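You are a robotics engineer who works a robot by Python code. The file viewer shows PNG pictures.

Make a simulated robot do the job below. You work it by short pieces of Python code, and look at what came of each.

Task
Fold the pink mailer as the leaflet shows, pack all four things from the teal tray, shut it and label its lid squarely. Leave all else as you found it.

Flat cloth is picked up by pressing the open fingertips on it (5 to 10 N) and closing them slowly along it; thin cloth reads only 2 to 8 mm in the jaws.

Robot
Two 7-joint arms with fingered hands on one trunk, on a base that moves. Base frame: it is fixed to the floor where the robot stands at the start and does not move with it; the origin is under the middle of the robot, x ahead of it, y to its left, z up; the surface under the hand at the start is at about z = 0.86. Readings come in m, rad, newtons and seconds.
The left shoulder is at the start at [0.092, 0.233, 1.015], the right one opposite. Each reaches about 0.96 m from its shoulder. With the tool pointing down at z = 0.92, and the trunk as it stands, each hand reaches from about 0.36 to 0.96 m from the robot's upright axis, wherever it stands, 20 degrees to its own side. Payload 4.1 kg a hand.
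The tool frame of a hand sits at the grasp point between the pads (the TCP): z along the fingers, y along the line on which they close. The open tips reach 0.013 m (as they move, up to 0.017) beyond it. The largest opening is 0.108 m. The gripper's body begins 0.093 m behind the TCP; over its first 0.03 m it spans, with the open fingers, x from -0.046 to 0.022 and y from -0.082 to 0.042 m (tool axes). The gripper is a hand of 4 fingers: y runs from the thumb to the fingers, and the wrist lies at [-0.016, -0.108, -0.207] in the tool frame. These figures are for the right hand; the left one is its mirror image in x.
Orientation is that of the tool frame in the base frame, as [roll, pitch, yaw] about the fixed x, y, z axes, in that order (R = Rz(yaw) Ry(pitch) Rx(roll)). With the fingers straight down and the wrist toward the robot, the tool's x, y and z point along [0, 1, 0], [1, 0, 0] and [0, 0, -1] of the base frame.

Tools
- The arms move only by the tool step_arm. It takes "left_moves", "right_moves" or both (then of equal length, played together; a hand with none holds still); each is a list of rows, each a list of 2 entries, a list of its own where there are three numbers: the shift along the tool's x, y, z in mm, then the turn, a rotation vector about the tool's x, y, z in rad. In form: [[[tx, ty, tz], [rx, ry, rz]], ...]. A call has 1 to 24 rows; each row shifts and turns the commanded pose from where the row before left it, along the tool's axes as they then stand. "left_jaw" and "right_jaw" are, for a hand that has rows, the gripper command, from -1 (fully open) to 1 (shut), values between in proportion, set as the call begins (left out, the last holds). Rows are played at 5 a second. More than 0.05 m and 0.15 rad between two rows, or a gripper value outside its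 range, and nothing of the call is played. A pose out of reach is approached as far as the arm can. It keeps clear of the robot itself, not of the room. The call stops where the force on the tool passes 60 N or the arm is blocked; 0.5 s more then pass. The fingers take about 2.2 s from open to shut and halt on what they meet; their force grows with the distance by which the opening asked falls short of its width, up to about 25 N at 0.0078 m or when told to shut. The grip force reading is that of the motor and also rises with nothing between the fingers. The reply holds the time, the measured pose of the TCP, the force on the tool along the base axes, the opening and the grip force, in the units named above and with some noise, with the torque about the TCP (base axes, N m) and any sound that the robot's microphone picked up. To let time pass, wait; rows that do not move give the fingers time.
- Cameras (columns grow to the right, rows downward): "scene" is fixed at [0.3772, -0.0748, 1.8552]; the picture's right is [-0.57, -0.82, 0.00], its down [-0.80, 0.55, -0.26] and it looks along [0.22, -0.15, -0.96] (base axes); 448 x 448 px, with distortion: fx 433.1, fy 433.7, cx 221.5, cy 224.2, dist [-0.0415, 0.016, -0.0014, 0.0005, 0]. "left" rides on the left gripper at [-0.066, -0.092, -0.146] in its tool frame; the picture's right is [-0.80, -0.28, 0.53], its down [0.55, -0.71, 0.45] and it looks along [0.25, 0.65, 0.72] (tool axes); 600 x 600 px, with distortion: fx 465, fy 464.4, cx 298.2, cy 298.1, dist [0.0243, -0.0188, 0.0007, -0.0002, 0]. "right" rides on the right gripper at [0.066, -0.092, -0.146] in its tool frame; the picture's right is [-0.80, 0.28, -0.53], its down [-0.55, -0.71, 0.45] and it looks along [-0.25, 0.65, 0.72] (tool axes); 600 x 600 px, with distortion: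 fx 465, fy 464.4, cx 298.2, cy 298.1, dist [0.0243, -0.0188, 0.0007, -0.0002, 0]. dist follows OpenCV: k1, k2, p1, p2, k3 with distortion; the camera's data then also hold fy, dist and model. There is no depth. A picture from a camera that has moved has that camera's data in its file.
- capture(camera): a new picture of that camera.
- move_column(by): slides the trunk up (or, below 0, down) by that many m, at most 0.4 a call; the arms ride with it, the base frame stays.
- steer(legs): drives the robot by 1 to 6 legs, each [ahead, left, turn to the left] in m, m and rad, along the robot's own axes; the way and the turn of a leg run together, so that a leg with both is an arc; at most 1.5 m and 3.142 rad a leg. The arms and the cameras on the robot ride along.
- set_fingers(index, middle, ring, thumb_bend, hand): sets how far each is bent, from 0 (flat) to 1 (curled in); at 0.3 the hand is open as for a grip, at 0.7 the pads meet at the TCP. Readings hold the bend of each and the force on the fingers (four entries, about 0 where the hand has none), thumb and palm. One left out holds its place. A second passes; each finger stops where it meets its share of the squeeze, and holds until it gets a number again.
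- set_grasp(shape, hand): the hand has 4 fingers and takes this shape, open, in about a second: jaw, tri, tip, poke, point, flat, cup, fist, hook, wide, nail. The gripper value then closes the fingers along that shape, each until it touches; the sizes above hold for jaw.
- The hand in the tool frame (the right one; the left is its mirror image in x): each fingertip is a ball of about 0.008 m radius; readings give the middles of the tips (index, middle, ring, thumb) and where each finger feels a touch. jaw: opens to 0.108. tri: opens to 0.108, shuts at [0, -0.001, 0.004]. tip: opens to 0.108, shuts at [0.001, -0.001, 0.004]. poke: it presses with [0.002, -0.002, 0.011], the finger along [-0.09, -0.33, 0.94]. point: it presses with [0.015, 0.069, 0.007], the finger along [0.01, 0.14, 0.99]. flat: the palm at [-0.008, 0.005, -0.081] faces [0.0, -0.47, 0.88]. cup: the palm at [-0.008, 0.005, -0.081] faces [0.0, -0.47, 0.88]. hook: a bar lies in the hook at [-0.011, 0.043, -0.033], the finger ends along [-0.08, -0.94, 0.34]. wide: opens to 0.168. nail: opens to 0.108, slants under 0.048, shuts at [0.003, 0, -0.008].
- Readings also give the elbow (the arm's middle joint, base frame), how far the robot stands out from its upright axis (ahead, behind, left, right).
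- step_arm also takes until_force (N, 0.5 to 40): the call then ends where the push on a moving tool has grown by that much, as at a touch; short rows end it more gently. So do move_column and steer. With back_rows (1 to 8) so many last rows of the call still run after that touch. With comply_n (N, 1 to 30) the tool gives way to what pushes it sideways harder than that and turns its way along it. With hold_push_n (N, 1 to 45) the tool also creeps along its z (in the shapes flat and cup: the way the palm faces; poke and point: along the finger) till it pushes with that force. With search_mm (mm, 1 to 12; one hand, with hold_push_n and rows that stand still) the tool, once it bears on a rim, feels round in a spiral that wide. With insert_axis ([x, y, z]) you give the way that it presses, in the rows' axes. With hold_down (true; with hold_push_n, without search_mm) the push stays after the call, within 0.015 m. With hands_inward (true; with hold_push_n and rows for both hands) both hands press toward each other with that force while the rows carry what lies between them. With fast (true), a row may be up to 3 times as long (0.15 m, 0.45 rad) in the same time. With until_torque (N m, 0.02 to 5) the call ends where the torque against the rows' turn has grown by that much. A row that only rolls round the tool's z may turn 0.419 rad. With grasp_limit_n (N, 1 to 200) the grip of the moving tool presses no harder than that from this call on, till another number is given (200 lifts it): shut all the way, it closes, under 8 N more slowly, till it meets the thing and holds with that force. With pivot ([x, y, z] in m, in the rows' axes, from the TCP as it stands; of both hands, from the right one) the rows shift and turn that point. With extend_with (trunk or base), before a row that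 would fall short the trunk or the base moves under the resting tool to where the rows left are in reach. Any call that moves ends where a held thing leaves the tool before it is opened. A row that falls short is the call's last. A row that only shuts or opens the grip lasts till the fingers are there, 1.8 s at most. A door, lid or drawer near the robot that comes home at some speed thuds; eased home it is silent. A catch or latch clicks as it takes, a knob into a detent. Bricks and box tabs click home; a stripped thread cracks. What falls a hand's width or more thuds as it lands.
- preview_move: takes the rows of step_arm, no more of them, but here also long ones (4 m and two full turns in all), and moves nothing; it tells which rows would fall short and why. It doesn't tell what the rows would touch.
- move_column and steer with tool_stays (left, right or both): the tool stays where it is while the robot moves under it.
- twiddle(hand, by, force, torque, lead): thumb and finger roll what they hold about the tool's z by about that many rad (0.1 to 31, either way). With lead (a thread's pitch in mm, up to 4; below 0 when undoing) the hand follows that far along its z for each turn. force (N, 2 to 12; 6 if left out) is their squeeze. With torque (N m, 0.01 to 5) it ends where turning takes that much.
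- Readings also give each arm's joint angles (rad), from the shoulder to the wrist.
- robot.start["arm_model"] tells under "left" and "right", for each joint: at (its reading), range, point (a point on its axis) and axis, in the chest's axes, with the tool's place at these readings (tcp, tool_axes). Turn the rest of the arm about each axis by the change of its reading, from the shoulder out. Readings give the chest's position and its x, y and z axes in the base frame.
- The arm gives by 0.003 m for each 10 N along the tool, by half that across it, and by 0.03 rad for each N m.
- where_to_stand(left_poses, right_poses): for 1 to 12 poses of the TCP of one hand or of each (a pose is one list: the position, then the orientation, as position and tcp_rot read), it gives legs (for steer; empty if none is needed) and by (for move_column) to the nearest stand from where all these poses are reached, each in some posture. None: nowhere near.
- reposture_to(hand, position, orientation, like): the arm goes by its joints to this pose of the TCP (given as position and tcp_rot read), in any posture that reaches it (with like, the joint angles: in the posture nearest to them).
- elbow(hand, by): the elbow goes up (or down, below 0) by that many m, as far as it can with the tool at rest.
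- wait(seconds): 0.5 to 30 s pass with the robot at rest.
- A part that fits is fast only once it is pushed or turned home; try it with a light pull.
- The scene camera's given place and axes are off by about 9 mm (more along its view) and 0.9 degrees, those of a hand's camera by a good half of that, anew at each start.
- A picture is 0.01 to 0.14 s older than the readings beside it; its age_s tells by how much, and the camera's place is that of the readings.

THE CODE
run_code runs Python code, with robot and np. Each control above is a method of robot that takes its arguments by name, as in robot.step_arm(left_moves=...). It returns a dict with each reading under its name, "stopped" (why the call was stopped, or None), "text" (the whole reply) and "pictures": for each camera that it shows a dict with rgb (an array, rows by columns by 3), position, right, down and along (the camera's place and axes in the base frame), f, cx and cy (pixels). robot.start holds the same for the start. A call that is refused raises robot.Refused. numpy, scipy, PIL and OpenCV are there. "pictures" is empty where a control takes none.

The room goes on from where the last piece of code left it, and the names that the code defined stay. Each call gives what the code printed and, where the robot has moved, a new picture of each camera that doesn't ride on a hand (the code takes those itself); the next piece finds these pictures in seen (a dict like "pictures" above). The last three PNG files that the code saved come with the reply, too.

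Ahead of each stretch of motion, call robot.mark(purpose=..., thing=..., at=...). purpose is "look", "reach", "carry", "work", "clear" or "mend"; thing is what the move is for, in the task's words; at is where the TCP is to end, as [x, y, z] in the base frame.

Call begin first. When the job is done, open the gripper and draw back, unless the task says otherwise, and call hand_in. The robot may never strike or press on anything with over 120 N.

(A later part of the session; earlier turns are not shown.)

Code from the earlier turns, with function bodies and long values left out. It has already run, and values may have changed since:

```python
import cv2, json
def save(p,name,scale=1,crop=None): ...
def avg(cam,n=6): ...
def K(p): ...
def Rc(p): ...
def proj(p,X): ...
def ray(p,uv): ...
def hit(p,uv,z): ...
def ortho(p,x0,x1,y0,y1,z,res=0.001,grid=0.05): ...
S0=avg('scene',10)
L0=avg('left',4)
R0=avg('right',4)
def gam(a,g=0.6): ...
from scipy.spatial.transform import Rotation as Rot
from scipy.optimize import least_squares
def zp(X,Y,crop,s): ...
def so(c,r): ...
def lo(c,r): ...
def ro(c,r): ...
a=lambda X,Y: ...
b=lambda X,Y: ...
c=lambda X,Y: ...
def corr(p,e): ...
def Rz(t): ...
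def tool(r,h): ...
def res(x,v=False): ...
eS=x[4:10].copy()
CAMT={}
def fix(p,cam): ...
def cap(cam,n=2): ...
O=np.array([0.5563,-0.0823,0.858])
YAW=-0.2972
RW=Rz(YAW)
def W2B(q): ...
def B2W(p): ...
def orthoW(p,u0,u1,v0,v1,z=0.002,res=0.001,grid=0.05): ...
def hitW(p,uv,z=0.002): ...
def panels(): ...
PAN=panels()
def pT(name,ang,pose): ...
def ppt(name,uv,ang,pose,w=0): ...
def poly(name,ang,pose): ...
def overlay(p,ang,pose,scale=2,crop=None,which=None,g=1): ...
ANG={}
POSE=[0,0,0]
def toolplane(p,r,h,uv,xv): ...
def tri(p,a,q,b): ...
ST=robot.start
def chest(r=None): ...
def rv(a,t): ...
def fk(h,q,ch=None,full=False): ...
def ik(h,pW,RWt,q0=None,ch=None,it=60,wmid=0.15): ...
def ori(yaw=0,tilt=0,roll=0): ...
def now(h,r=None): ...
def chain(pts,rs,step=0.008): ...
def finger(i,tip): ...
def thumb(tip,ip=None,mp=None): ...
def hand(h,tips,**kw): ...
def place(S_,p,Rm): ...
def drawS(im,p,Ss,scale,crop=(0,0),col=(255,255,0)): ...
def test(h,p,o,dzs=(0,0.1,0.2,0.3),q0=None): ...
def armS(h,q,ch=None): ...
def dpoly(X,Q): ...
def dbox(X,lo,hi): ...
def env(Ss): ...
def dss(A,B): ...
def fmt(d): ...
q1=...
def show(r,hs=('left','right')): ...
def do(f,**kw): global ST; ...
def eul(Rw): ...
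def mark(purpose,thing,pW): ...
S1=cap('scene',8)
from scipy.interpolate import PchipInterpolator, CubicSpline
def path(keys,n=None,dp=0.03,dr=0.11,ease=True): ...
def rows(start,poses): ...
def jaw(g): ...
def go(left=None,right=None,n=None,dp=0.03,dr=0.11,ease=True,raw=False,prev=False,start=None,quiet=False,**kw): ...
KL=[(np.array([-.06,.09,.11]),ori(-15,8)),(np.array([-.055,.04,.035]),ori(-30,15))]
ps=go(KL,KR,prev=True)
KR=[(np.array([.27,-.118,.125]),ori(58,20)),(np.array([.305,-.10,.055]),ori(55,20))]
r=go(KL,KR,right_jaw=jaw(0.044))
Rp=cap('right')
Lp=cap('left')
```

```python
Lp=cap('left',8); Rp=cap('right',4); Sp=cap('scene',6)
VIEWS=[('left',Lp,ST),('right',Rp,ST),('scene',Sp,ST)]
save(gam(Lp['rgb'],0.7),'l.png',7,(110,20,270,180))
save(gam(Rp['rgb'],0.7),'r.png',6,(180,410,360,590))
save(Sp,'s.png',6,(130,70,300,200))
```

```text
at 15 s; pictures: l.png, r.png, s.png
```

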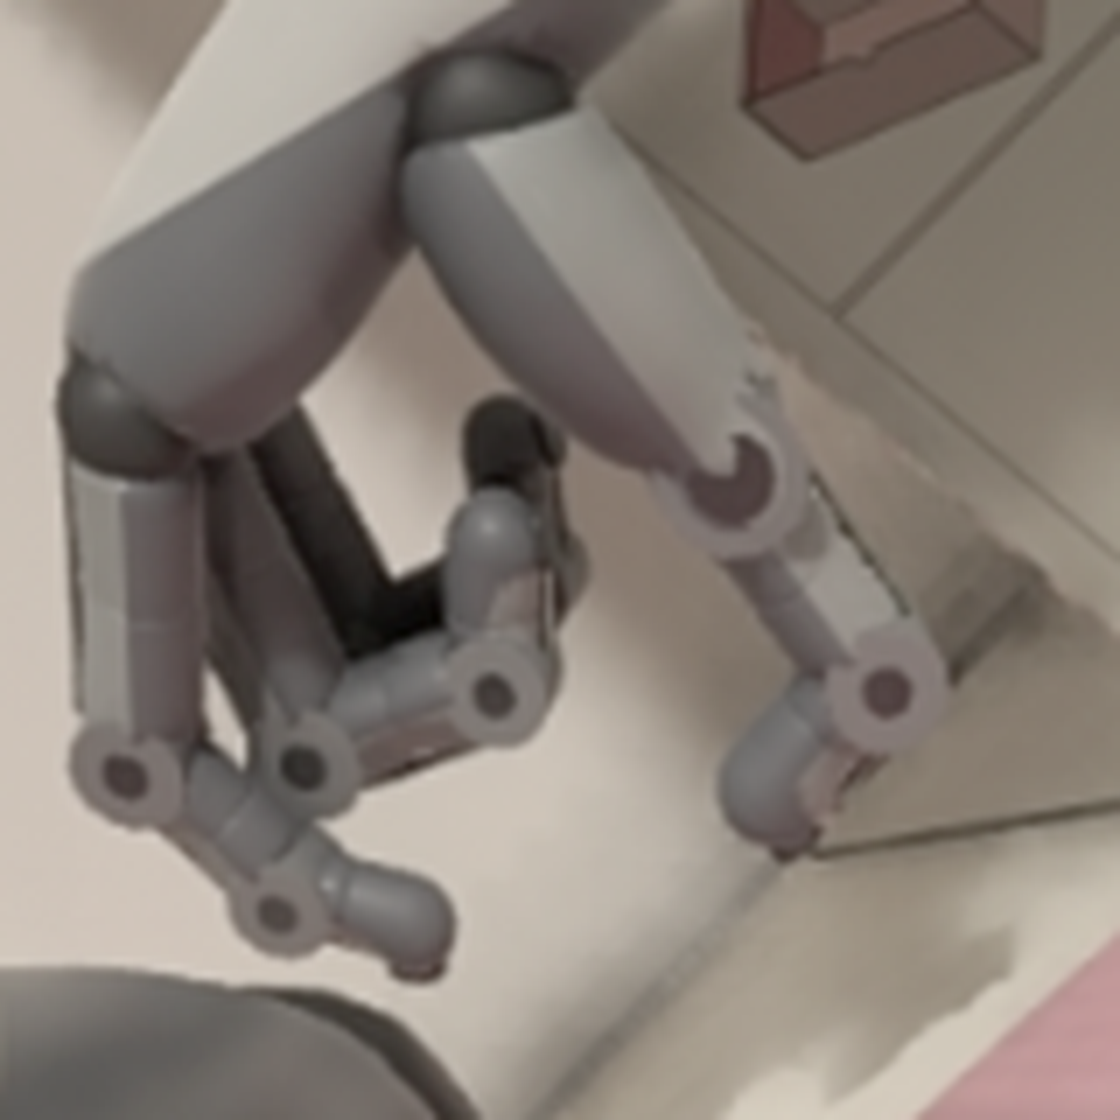

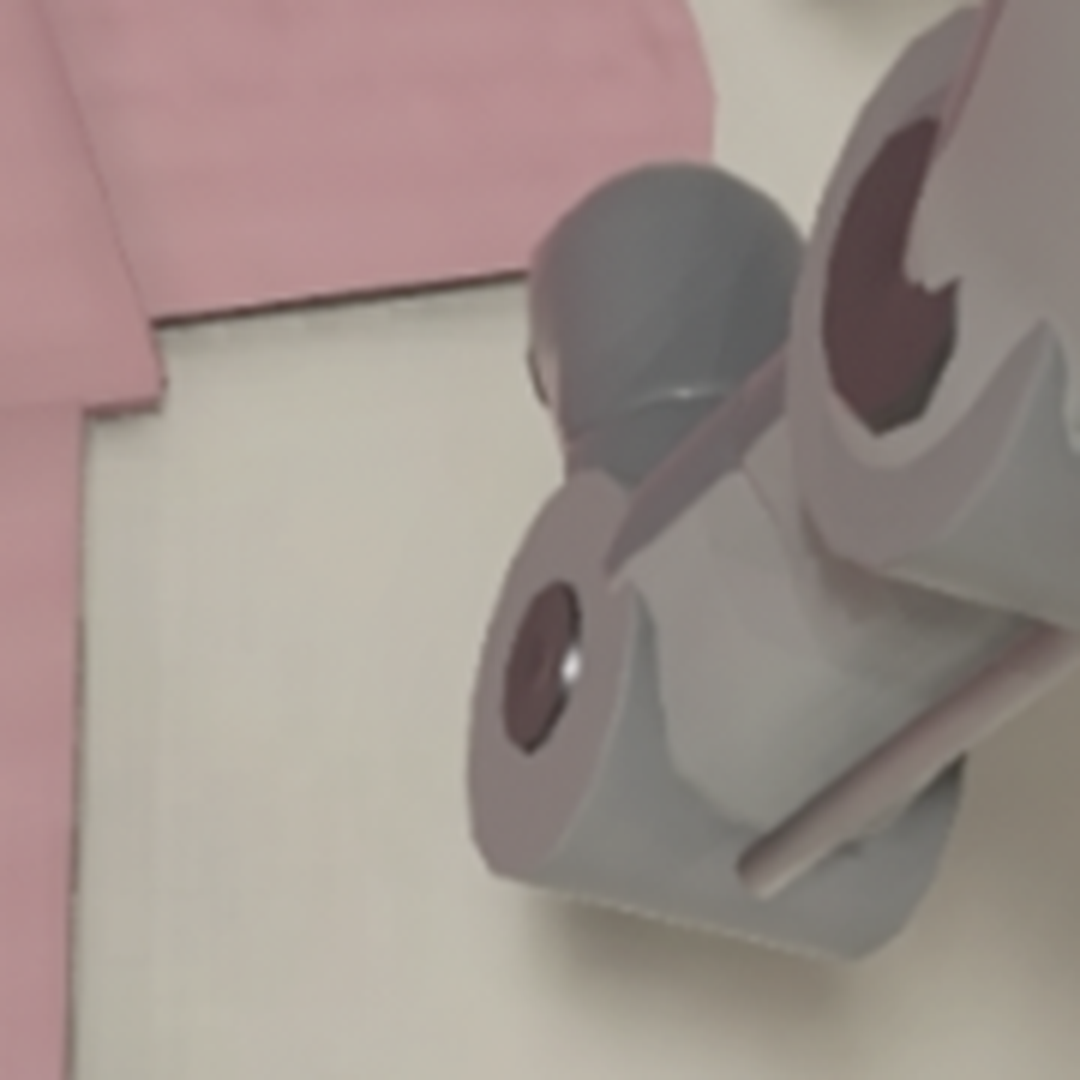

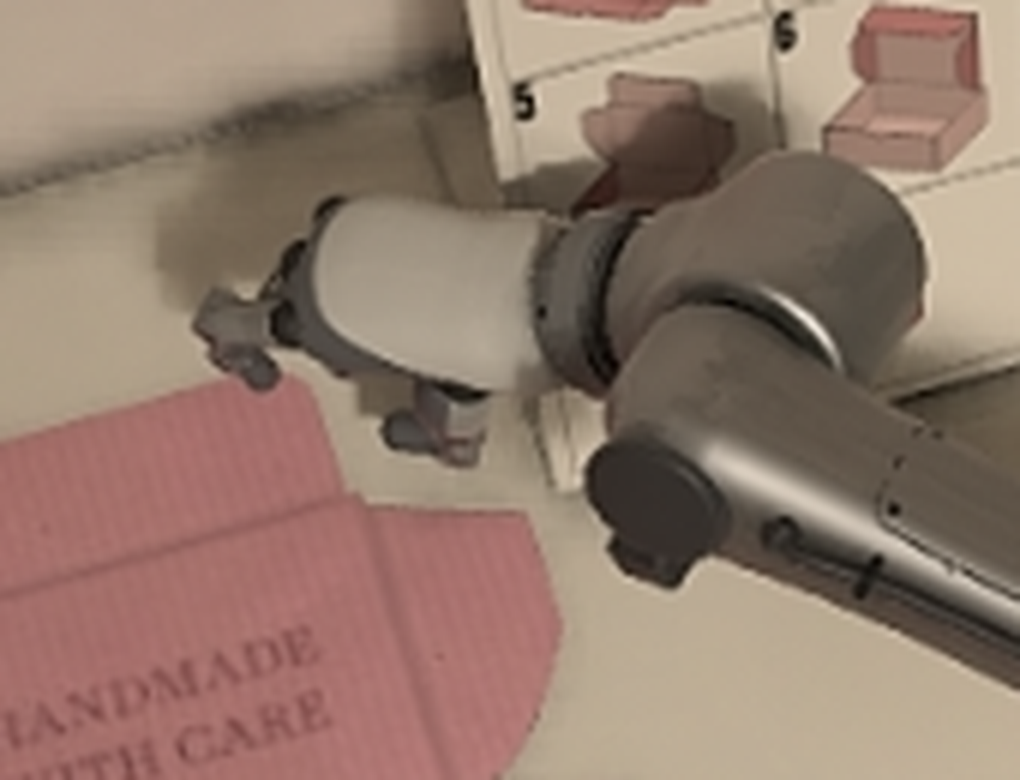

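```python
z7=lambda X,Y: zp(X,Y,(110,20),7)
t_,R_=tool(ST,'right')
pt=proj(Lp,[t_+R_@np.array(a) for a in ST['right_fingertips']]); print((pt+.5-[110,20])*7-.5)
off=np.mean([pt[0]-z7(408,915),pt[3]-z7(768,790)],0); print(off)
for n,XY,xv in[('idx tip',(408,915),0),('idx dip',(277,914),.009),('idx pip',(124,777),.012),('idx mcp',(125,410),.012),('idx nail a',(388,965),0),('idx nail b',(443,972),0),('idx nail c',(418,981),0),('th tip',(768,790),0),('th ip',(886,692),.009),('th mp',(738,485),.01),('th cmc',(490,110),0),('th nail a',(780,860),0),('th nail b',(820,832),0),('mid pip',(303,767),-.003),('mid dip',(493,694),-.002),('palm',(300,385),0.01),('back',(75,290),0),('back2',(228,0),0)]:
    print(n,(toolplane(Lp,ST,'right',np.array(z7(*XY))+off,xv)*1e3).round(1))
print(R_.T@ray(Lp,[z7(600,800)])[0])
```

```text
[[424.4368 927.576 ]
 [511.2747 549.179 ]
 [517.6624 445.788 ]
 [785.4741 793.0323]]
[2.4222 1.1149]
idx tip [ 0.  29.2 -7.7]
idx dip [  9.   44.7 -16.3]
idx pip [ 12.   54.9 -41.7]
idx mcp [ 12.   30.6 -85.5]
idx nail a [ 0.  35.6 -1.5]
idx nail b [ 0.  28.1  2. ]
idx nail c [ 0.  32.4  2.2]
th tip [  0. -30.  -9.]
th ip [  9.  -53.2 -19.6]
th mp [ 10.  -43.9 -52.2]
th cmc [   0.   -29.1 -102.9]
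th nail a [  0.  -27.7   1.3]
th nail b [  0.  -35.   -0.8]
mid pip [ -3.   34.9 -31.8]
mid dip [ -2.    3.4 -33.5]
palm [ 10.    7.4 -81.2]
back [  0.   33.4 -99.3]
back2 [   0.    -2.4 -124. ]
[-0.939   0.2305  0.2553]
at 15 s; pictures: none, as the robot has not moved
```

```python
def tipsW(h,r=None):
    p,Rm=now(h,r); return np.array((r or ST)[h+'_fingertips'])@Rm.T+p
NAIL=np.array([0,-.0275,.0015])
mark('work','pink mailer',(-.055,.04,.012))
p,Rm=now('left')
r=go(left=[(p+[0,0,-.018],Rm),(p+[0,0,-.024],Rm),(p+[0,0,-.03],Rm)],raw=True,until_force=3); print('tip',tipsW('left')[0])
r=do(robot.step_arm,left_moves=[[[0,0,0],[0,0,0]]]*4,hold_push_n=15,hold_down=True); show(r,('left',)); print('tip',tipsW('left')[0],r['left_fingertips'][0])
RS=ori(60,6); tgt=np.array([.312,-.112,.010])-RS@NAIL
mark('reach','pink mailer',tgt)
r=go(right=[(tgt,RS)],dp=0.02)
p,Rm=now('right')
r=go(right=[(p+[0,0,-.005*k],Rm) for k in(1,2,3)],raw=True,until_force=1.5); p,Rm=now('right'); print('nail',p+Rm@NAIL,tipsW('right'))
Rp=cap('right'); Lp=cap('left',4)
save(overlay(Rp,ANG,POSE,3,(100,300,460,600),g=0.8),'r.png'); save(gam(Lp['rgb'],0.7),'l.png',5,(80,20,300,220))
```

```text
t 16.6 stopped: stopped in row 3 (left hand): the force on the tool changed by as much as was asked; the commanded pose now lies on the row's line, as far along as the tool got
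left W [-55.   39.6  15.2] y [ 0.834 -0.485  0.262] z [ 0.228 -0.13  -0.965] F [ 0.2 -0.2 -0.2] gap 0.0 ff [0.1, 0.0, 0.0, 0.1, 0.0, 0.0] q [ 0.83  0.72 -1.48  2.09  0.03 -0.84  1.16]
  > left joints allow a turn about the tool's z of: [3.665, -1.571]
  > stopped in row 3 (left hand): the force on the tool changed by as much as was asked; the commanded pose now lies on the row's line, as far along as the tool got
tip [-0.0562  0.0371  0.0123]
t 17.6 stopped: None
left W [-55.   40.3  15. ] y [ 0.831 -0.486  0.271] z [ 0.234 -0.137 -0.963] F [-2.9 -0.7 17.2] gap 0.0 ff [16.7, 0.1, 0.0, 0.0, 0.0, 0.1] q [ 0.82  0.72 -1.48  2.09  0.02 -0.83  1.16]
  > left joints allow a turn about the tool's z of: [3.665, -1.745]
tip [-0.0562  0.0377  0.0121] [-0.0028, -0.0005, 0.0029]
t 18.7 stopped: None
right W [327.2 -88.7  15.3] y [0.497 0.861 0.107] z [ 0.048  0.096 -0.994] F [ 0.3 -0.4  0. ] gap 0.044 ff [0.1, 0.1, 0.0, 0.0, 0.1, 0.0] q [ 1.02  0.59 -0.77  0.81  1.49 -0.85 -0.64]
  > right joints allow a turn about the tool's z of: [1.92, 0.0]
t 19.9 stopped: stopped in row 3 (right hand): the force on the tool changed by as much as was asked; the commanded pose now lies on the row's line, as far along as the tool got
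right W [326.8 -90.    6.5] y [0.498 0.861 0.106] z [ 0.05   0.094 -0.994] F [-0.5 -0.5  1.7] gap 0.0441 ff [0.1, 0.0, 0.0, 0.0, 0.9, 0.0] q [ 1.02  0.58 -0.77  0.78  1.49 -0.85 -0.66]
  > right joints allow a turn about the tool's z of: [1.92, 0.0]
  > stopped in row 3 (right hand): the force on the tool changed by as much as was asked; the commanded pose now lies on the row's line, as far along as the tool got
nail [ 0.3132 -0.1136  0.0021] [[ 0.3412 -0.0652  0.0166]
 [ 0.3309 -0.1033  0.0569]
 [ 0.3429 -0.1151  0.0662]
 [ 0.3118 -0.1172  0.0126]]
at 20 s; pictures: scene, r.png, l.png
```

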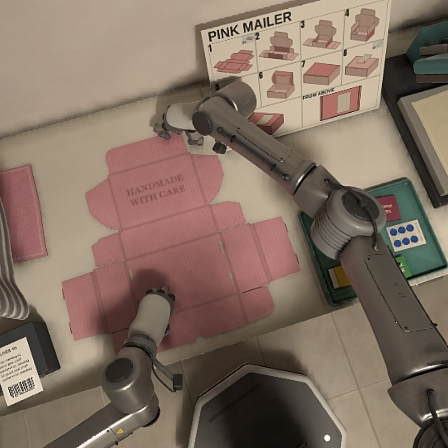

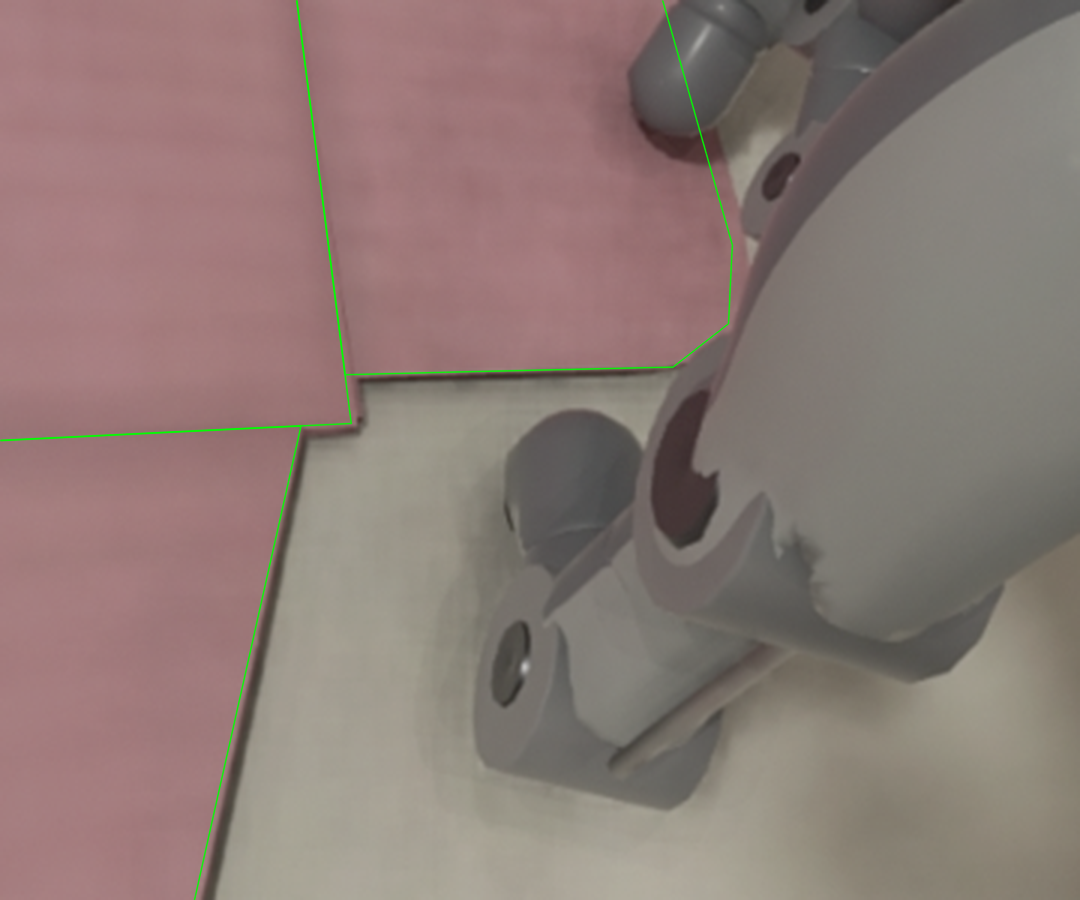

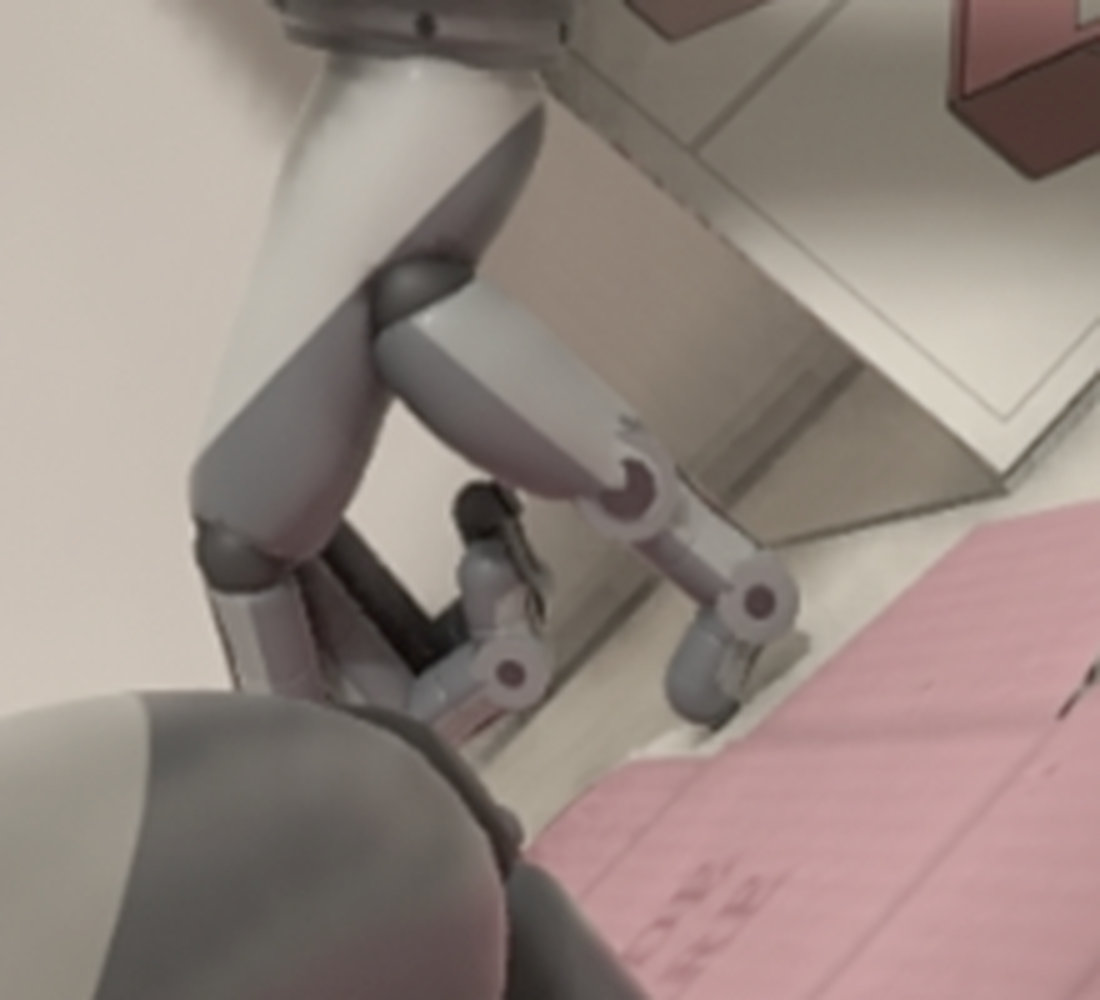

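```python
O[2]=0.860
def nailW(h='right'):
    p,Rm=now(h); return p+Rm@NAIL
def atpt(pt,Rm,off): return (np.array(pt,float)-Rm@off,Rm)
n0=nailW(); print(n0)
mark('work','pink mailer',atpt((.313,-.097,0),ori(60,10),NAIL)[0])
ps=[atpt((.313,v,n0[2]),ori(60,t),NAIL) for v,t in zip((-.110,-.107,-.104,-.102,-.1005,-.099,-.098,-.097,-.097,-.097),(7.5,9,10,10,10,10,10,10,10,10))]
r=go(right=ps,raw=True,hold_push_n=2.5); print(nailW(),r['right_fingertips'],r['left_force'])
Rp=cap('right'); Lp=cap('left',4)
save(overlay(Rp,ANG,POSE,3,(100,300,460,600),g=0.8),'r.png'); save(gam(Lp['rgb'],0.7),'l.png',8,(150,90,280,220))
```

```text
[ 0.3132 -0.1136  0.0001]
t 22.1 stopped: None
right W [327.4 -74.5   5. ] y [0.492 0.854 0.168] z [ 0.088  0.143 -0.986] F [ 0.9 -2.5  2.1] gap 0.0451 ff [0.1, 0.0, 0.0, 0.1, 4.0, 0.0] q [ 0.99  0.58 -0.75  0.83  1.48 -0.79 -0.65]
  > right joints allow a turn about the tool's z of: [2.094, 0.0]
[ 0.314  -0.0978 -0.0011] [[0.0, 0.0296, -0.007], [-0.01, -0.004, -0.0512], [-0.0262, -0.0072, -0.0609], [-0.0024, -0.0307, -0.0093]] [-3.4, 2.2, 15.5]
at 22 s; pictures: scene, r.png, l.png
```

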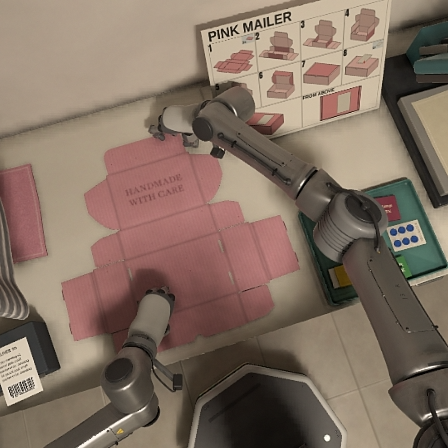

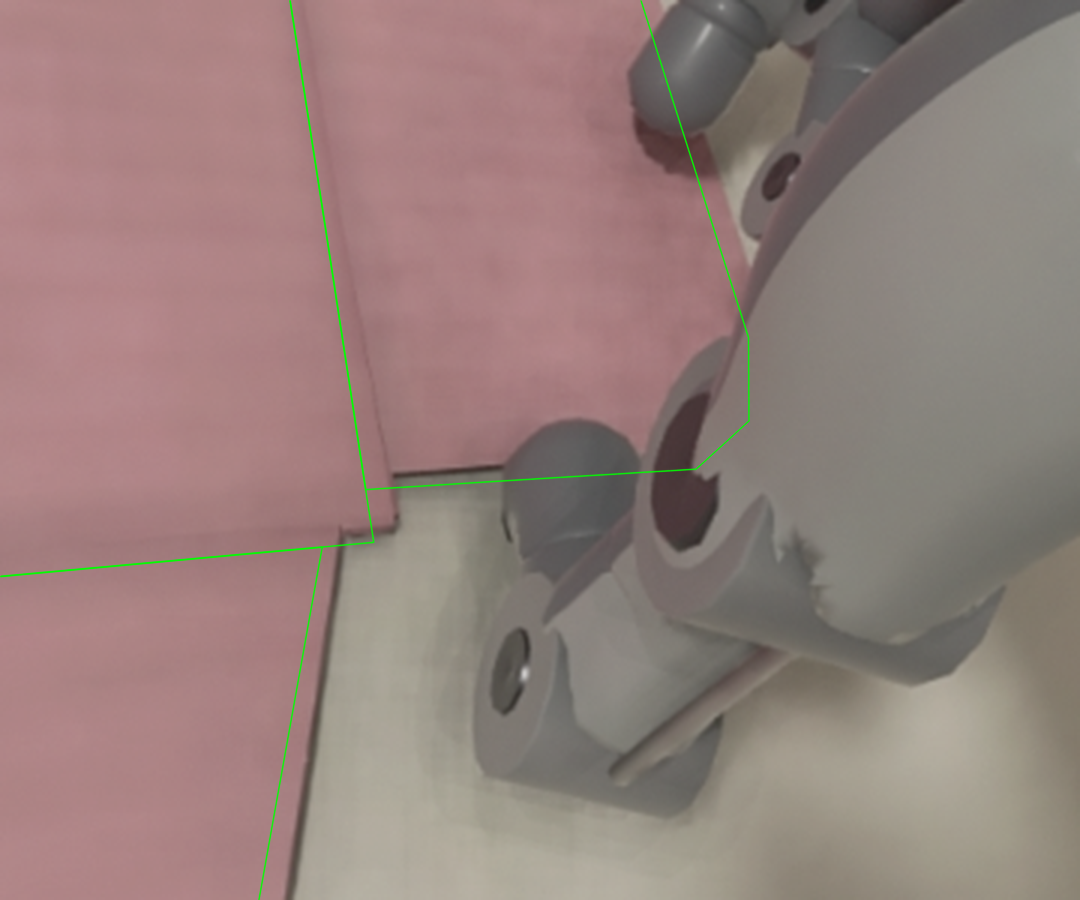

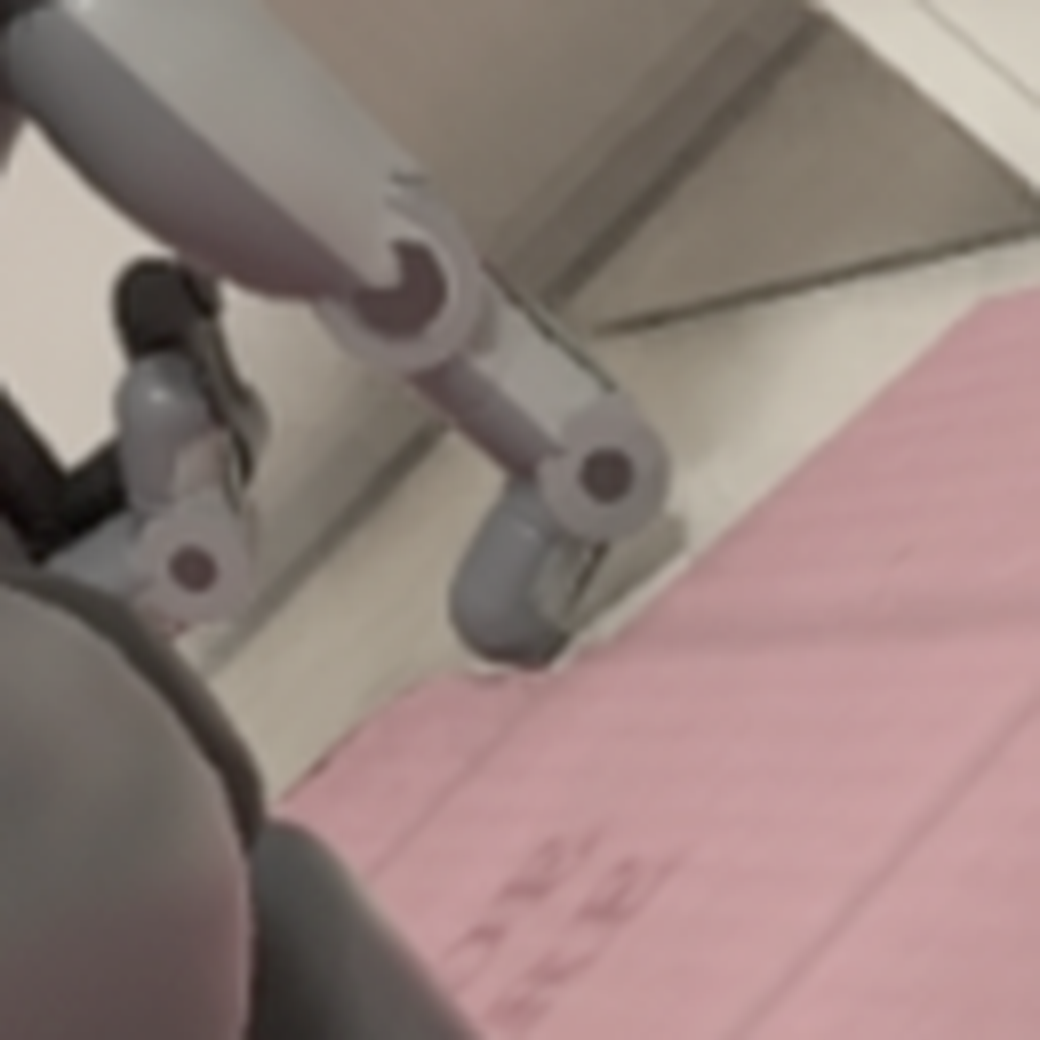

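```python
n0=nailW()
ps=[atpt((.3135,v,z),ori(60,10),NAIL) for v,z in zip((-.0975,-.0972,-.097,-.097,-.097,-.097,-.097),(.0005,.003,.007,.012,.016,.016,.016))]
r=go(right=ps,raw=True); print(nailW(),r['right_fingertips'],r['left_force'])
Rp=cap('right'); Lp=cap('left',4)
save(overlay(Rp,ANG,POSE,3,(100,300,460,600),g=0.8),'r.png'); save(gam(Lp['rgb'],0.7),'l.png',5,(130,60,350,240))
```

```text
t 24.0 stopped: None
right W [325.8 -72.5  22.2] y [0.49  0.854 0.175] z [ 0.089  0.15  -0.985] F [-0.3  0.  -0.8] gap 0.0439 ff [0.0, 0.1, 0.0, 0.0, 0.1, 0.0] q [ 0.99  0.6  -0.74  0.9   1.46 -0.8  -0.6 ]
  > right joints allow a turn about the tool's z of: [2.094, -0.175]
[ 0.3125 -0.0957  0.0159] [[0.0, 0.0296, -0.007], [-0.01, -0.004, -0.0512], [-0.0262, -0.0072, -0.0609], [-0.001, -0.0298, -0.0094]] [-0.5, 0.1, 14.9]
at 24 s; pictures: scene, r.png, l.png
```

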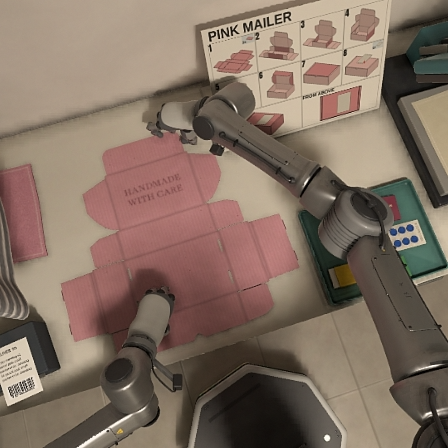

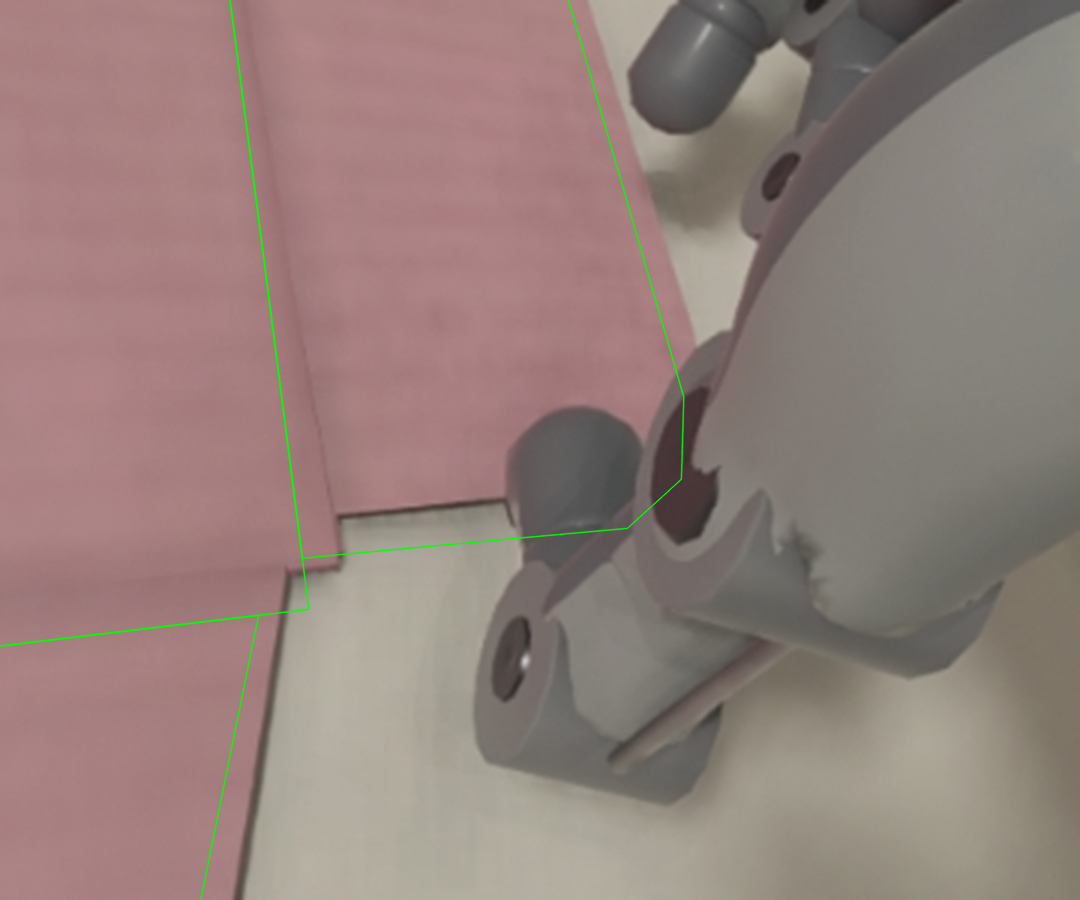

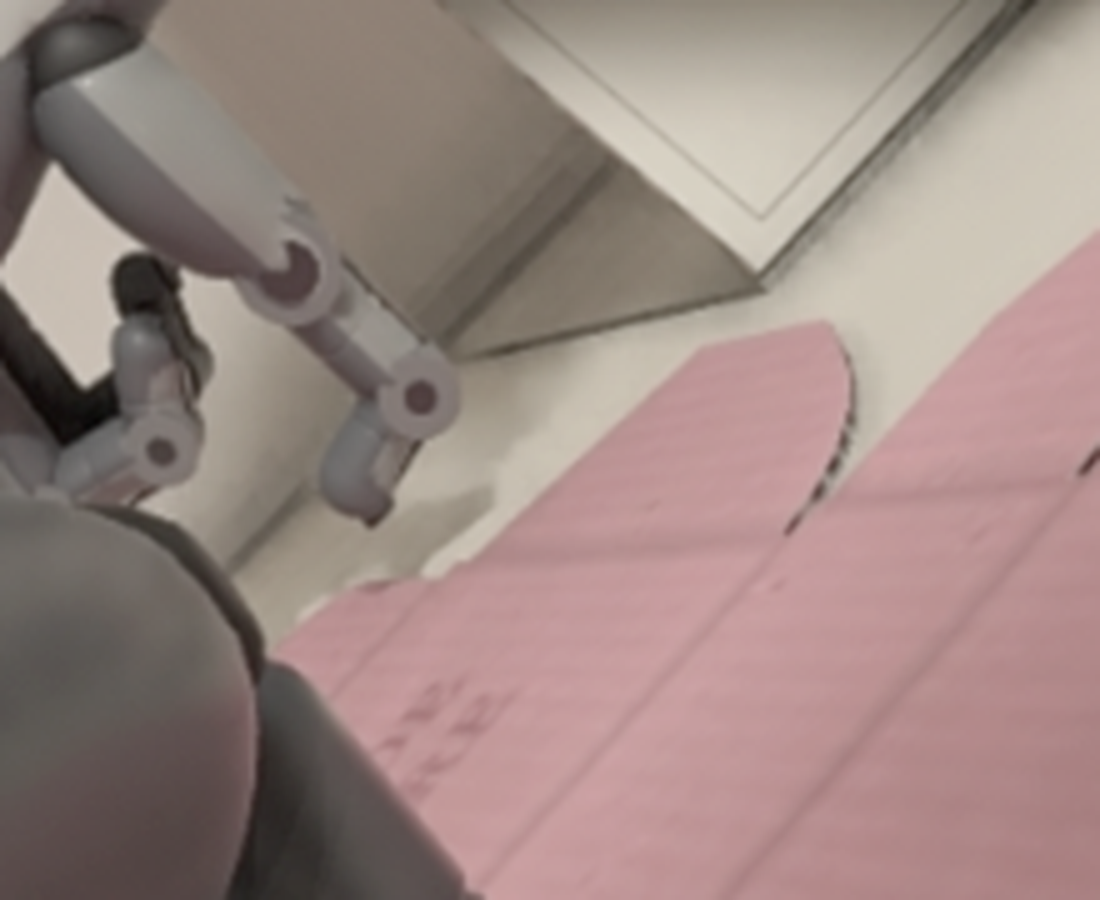

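```python
mark('mend','pink mailer',(.16,-.17,.15))
r=go(right=[(np.array([.30,-.085,.06]),ori(58,14)),(np.array([.16,-.17,.15]),ori(55,25))])
tgt=W2B((-.655,-.05,0)); x0_,y0_,h0=ST['robot x, y, heading']; th=YAW-h0
d=(Rz(-h0)@(tgt-[x0_,y0_,0]))[:2]; A=np.array([[np.sin(th),-(1-np.cos(th))],[1-np.cos(th),np.sin(th)]])/th
leg=list(np.linalg.solve(A,d))+[th]; print(leg)
r=do(robot.steer,legs=[[float(a) for a in leg]],tool_stays='both'); show(r); print(r['robot x, y, heading'],r['chest position'])
Lp=cap('left',3); Sp=cap('scene',4)
save(overlay(Lp,ANG,POSE,1.6),'l.png'); save(overlay(Sp,ANG,POSE,4,(50,120,320,390)),'s.png')
```

```text
t 27.2 stopped: None
right W [ 162.  -170.2  149.3] y [0.521 0.739 0.427] z [ 0.243  0.351 -0.904] F [-1.   0.9  0.6] gap 0.0443 ff [0.0, 0.1, 0.0, 0.1, 0.0, 0.1] q [ 0.41  1.12 -0.48  2.    1.09 -0.6   0.12]
  > right joints allow a turn about the tool's z of: [1.92, -3.316]
[np.float64(-0.09233391514308134), np.float64(0.047246815287262704), -0.2942]
t 30.6 stopped: None
left W [-52.8  40.3  12.8] y [ 0.83  -0.486  0.272] z [ 0.234 -0.139 -0.962] F [-3.2 -1.7 15.6] gap 0.0 ff [15.5, 0.1, 0.0, 0.1, 0.0, 0.0] q [ 0.75  0.88 -1.33  2.01  0.04 -0.8   1.25]
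right W [ 164.7 -169.   149.4] y [0.521 0.741 0.424] z [ 0.24   0.349 -0.906] F [ 0.1  0.1 -0.9] gap 0.0443 ff [0.0, 0.0, 0.0, 0.0, 0.0, 0.0] q [ 0.96  0.68 -0.7   1.34  1.52 -0.75 -0.47]
[-0.0845, 0.0609, -0.291] [-0.0787, 0.0568, 1.262]
at 31 s; pictures: scene, l.png, s.png
```

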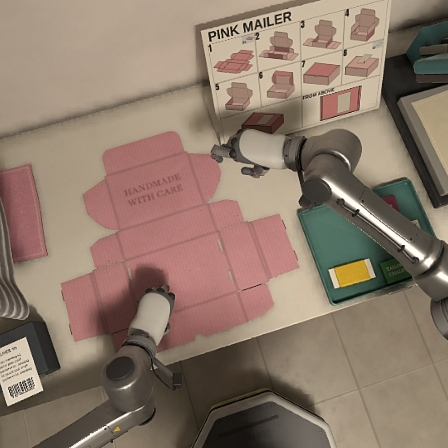

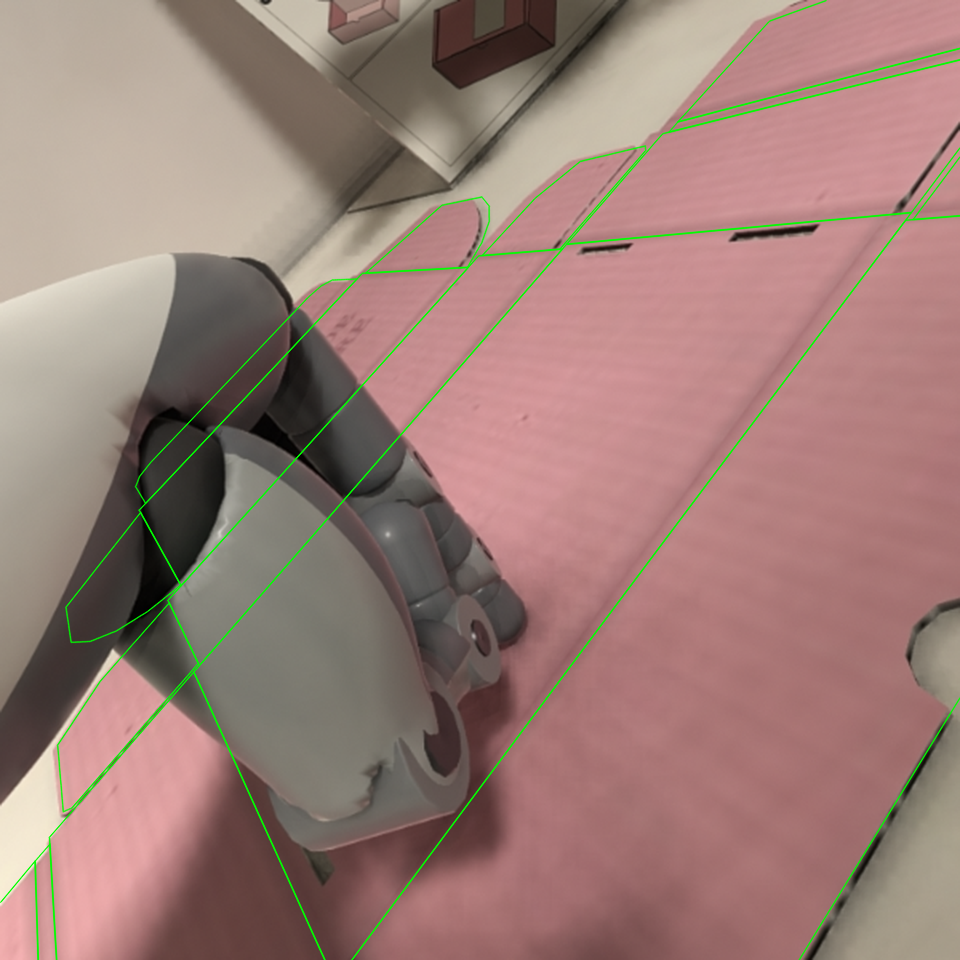

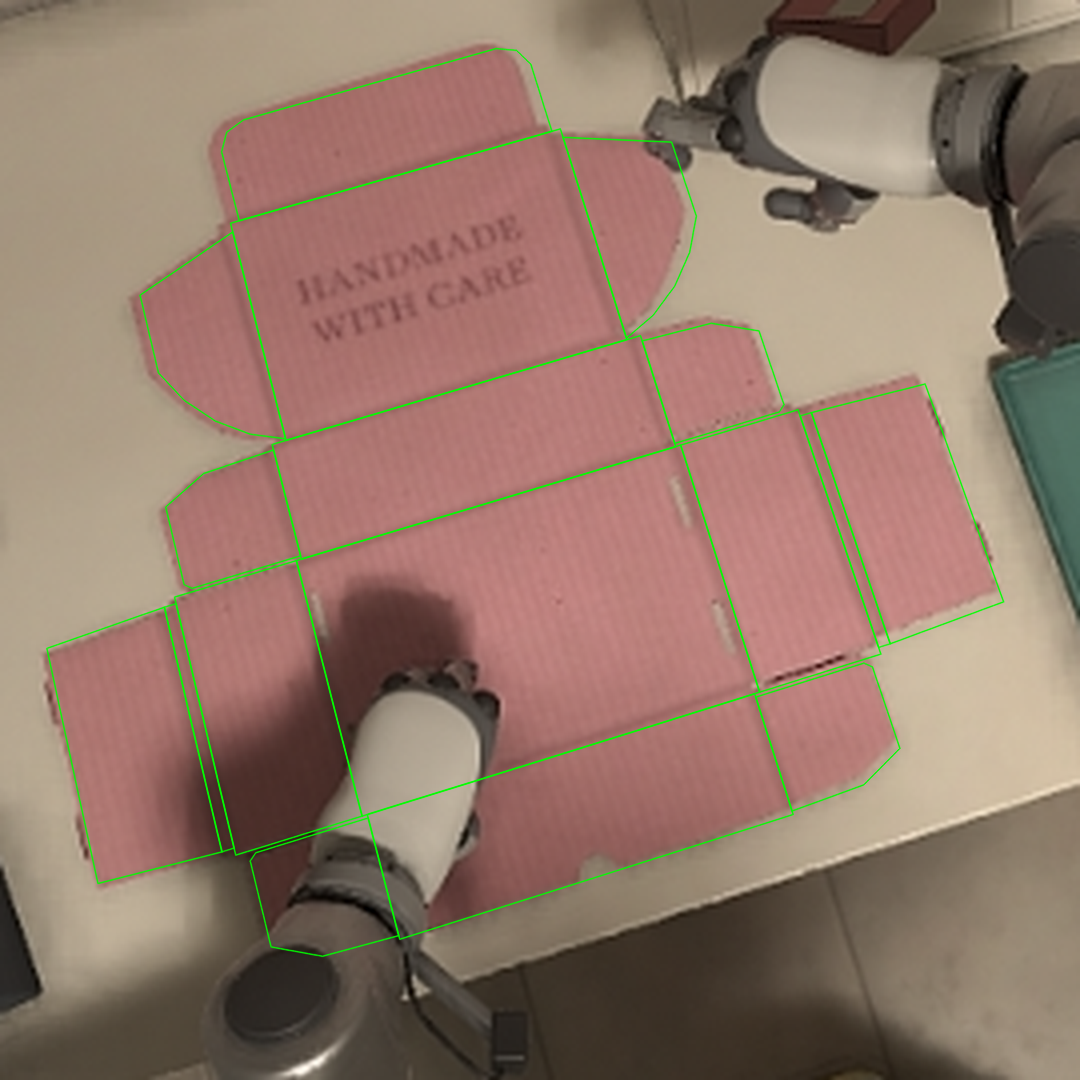

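```python
from scipy.ndimage import map_coordinates
def pinkness(p):
    if 'pk' not in p:
        a=p['rgb'].astype(float); p['pk']=(a[...,0]-a[...,1])/(a.sum(2)+30)
    return p['pk']
def occl(p,r):
    m=np.zeros(p['rgb'].shape[:2],np.uint8)
    for h in('left','right'):
        Hs,_=hand(h,r[h+'_fingertips']); Ss=np.r_[place(Hs,*now(h,r)),armS(h,r[h+'_joint angles'],chest(r))]
        X=W2B(Ss[:,:3]); c=(X-p['position'])@Rc(p).T; ok=(c[:,2]>0.035)&(np.hypot(c[:,0],c[:,1])<1.3*c[:,2])
        if ok.any():
            for (a_,b_),r_ in zip(proj(p,X[ok]),(Ss[ok,3]+.004)/c[ok,2]*p['f']): cv2.circle(m,(int(a_),int(b_)),int(r_),255,-1)
    return m
def samples(step=0.01):
    out=[]
    for n,(par,hp,ax,pl) in PAN.items():
        pl=np.array(pl)
        for i in range(len(pl)):
            a,b=pl[i],pl[(i+1)%len(pl)]; Ln=np.linalg.norm(b-a); k=int(Ln/step)
            for s in (np.arange(k)+.5)/max(k,1): out.append((n,a+(b-a)*s,(b-a)/Ln))
    return out
SM=samples()
def spts(ang,pose,idx=None,d=0):
    T={n:pT(n,ang,pose) for n in PAN}
    return W2B(np.array([(T[SM[i][0]]@np.r_[SM[i][1]+d*SM[i][2],0,1])[:3] for i in (range(len(SM)) if idx is None else idx)]))
def match(p,r,ang,pose,w=6,thr=0.075):
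    X=spts(ang,pose); c=(X-p['position'])@Rc(p).T; uv=proj(p,X); tg=proj(p,spts(ang,pose,d=0.002))-uv; tg/=np.linalg.norm(tg,axis=1,keepdims=True)+1e-9; nr=np.c_[-tg[:,1],tg[:,0]]
    if 'oc' not in p: p['oc']=occl(p,r)
    H=p['rgb'].shape[0]; pk=pinkness(p); ts=np.arange(-w,w+.01,.25); out=[]
    for i in range(len(X)):
        if c[i,2]<.04 or np.hypot(*c[i,:2])>c[i,2] or not(w<uv[i,0]<H-w-1 and w<uv[i,1]<H-w-1) or p['oc'][int(uv[i,1]),int(uv[i,0])]: continue
        q=uv[i]+ts[:,None]*nr[i]; v=map_coordinates(pk,[q[:,1],q[:,0]],order=1); a_,b_=v[:4].mean(),v[-4:].mean()
        if (a_-thr)*(b_-thr)>0 or abs(a_-b_)<0.05: continue
        s=v-(a_+b_)/2; k=np.where(s[:-1]*s[1:]<0)[0]
        if len(k)!=1: continue
        k=k[0]; out.append((i,uv[i]+(ts[k]+.25*s[k]/(s[k]-s[k+1]))*nr[i],nr[i]))
    return out
def unfix(p,cam):
    if cam=='scene': q=dict(S0); q['rgb']=p['rgb']; return q
    dp,dr,Ct=CAMT[cam]; Ctc=Rot.from_rotvec(dr).as_matrix()@Ct; Rm=Rc(p).T@np.linalg.inv(Ctc); return corr(p,np.r_[-Rm@dp,-Rm@dr])
CAL=[('scene',S0,robot.start,0),('left',L0,robot.start,0),('right',R0,robot.start,0)]+[(c_,unfix(p_,c_),r_,0) for c_,p_,r_ in VIEWS]+[('left',unfix(Lp,'left'),ST,1),('scene',unfix(Sp,'scene'),ST,1)]
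def camx(x,cam,p):
    if cam=='scene': return corr(p,x[0:6])
    e=x[6:12] if cam=='left' else x[12:18]; Rm=Rc(p).T@np.linalg.inv(CAMT[cam][2]); return corr(p,np.r_[Rm@e[:3],Rm@e[3:]])
PAN['tuck']=('lid',(.2925,0),(0,-1,0),[(.2925,-.1),(.342,-.1),(.354,-.094),(.359,-.082),(.359,.082),(.354,.094),(.342,.1),(.2925,.1)]); SM=samples()
xc=np.r_[eS,CAMT['left'][0],CAMT['left'][1],CAMT['right'][0],CAMT['right'][1],0,0,0,0.001,0.001,0.017]; st15=VIEWS[0][2]
def tipB(r,h,i): t,Rm=tool(r,h); return t+Rm@np.array(r[h+'_fingertips'][i])
TIPS=[(1,tipB(robot.start,'left',1),zp(562,738,(160,170),6)),(2,tipB(robot.start,'right',1),zp(385,658,(280,190),6)),(2,tipB(robot.start,'right',2),zp(578,755,(280,190),6)),(3,tipB(st15,'right',0),z7(408,915)),(3,tipB(st15,'right',3),z7(768,790)),(4,tipB(st15,'right',3),zp(668,300,(180,410),6)),(5,tipB(st15,'right',3),zp(403,432,(130,70),6)),(5,tipB(st15,'right',0),zp(260,372,(130,70),6))]
for it in range(3):
    M=[]
    for cam,p,r,k in CAL:
        q=camx(xc,cam,p); M.append(match(q,r,{},xc[18+3*k:21+3*k],w=3 if cam=='scene' else 7))
    def res(x):
        o=[]
        for (cam,p,r,k),m in zip(CAL,M):
            e=((proj(camx(x,cam,p),spts({},x[18+3*k:21+3*k],[a[0] for a in m]))-np.array([a[1] for a in m]))*np.array([a[2] for a in m])).sum(1); o+=list(e/(0.8 if cam=='scene' else 2.5))
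        for j,X,uv in TIPS: o+=list((proj(camx(x,CAL[j][0],CAL[j][1]),X)[0]-uv)/(0.6 if j==5 else 1.2 if j==3 else 2.5))
        return np.r_[o,x[0:3]/.006,x[3:6]/.009,x[6:9]/.003,x[9:12]/.006,x[12:15]/.003,x[15:18]/.006]
    sol=least_squares(res,xc,loss='soft_l1'); xc=sol.x; print([len(m) for m in M],np.std(sol.fun).round(2),xc)
print(sol.fun[-34:-18])
eS=xc[:6].copy(); CAMT['left']=(xc[6:9].copy(),xc[9:12].copy(),CAMT['left'][2]); CAMT['right']=(xc[12:15].copy(),xc[15:18].copy(),CAMT['right'][2]); POSE=list(xc[21:24])
Sp=cap('scene',6); Lp=cap('left',2); S1=fix(unfix(S1,'scene'),'scene')
save(orthoW(Sp,-0.25,0.1,-0.35,0.35,0,0.0006,0.02),'o.png'); save(overlay(Lp,ANG,POSE,1.6),'l.png')
```

```text
[175, 75, 72, 77, 41, 176, 69, 179] 0.65 [ 0.0048 -0.0007 -0.0022 -0.0021  0.0016  0.0019  0.0003 -0.0011 -0.0015  0.0051  0.0034 -0.0035  0.0027 -0.0012  0.0007 -0.0034 -0.0074  0.0148
 -0.0021 -0.0011 -0.0009  0.      0.0001  0.0181]
[177, 74, 72, 77, 41, 175, 74, 179] 0.63 [ 0.0039 -0.0021 -0.0023 -0.001   0.0013  0.0026  0.0011 -0.0021 -0.0006  0.0029  0.0028 -0.0023  0.003  -0.0013  0.0004 -0.0023 -0.0073  0.0156
 -0.0027 -0.0012 -0.0007 -0.0005 -0.0001  0.0187]
[177, 74, 72, 74, 41, 175, 74, 183] 0.64 [ 0.0037 -0.0028 -0.0023 -0.0003  0.0012  0.0026  0.001  -0.0022 -0.0006  0.0028  0.0034 -0.0025  0.0031 -0.0013  0.0004 -0.0021 -0.0072  0.0159
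 -0.0027 -0.0012 -0.0008 -0.0005  0.      0.0184]
[-1.8903 -1.2522  0.6658 -0.4613  1.0062 -0.8819 -0.1686  0.3138 -0.0093 -0.9261  0.594   0.6263 -0.6853  0.0566 -0.0716  0.035 ]
at 31 s; pictures: o.png, l.png
```

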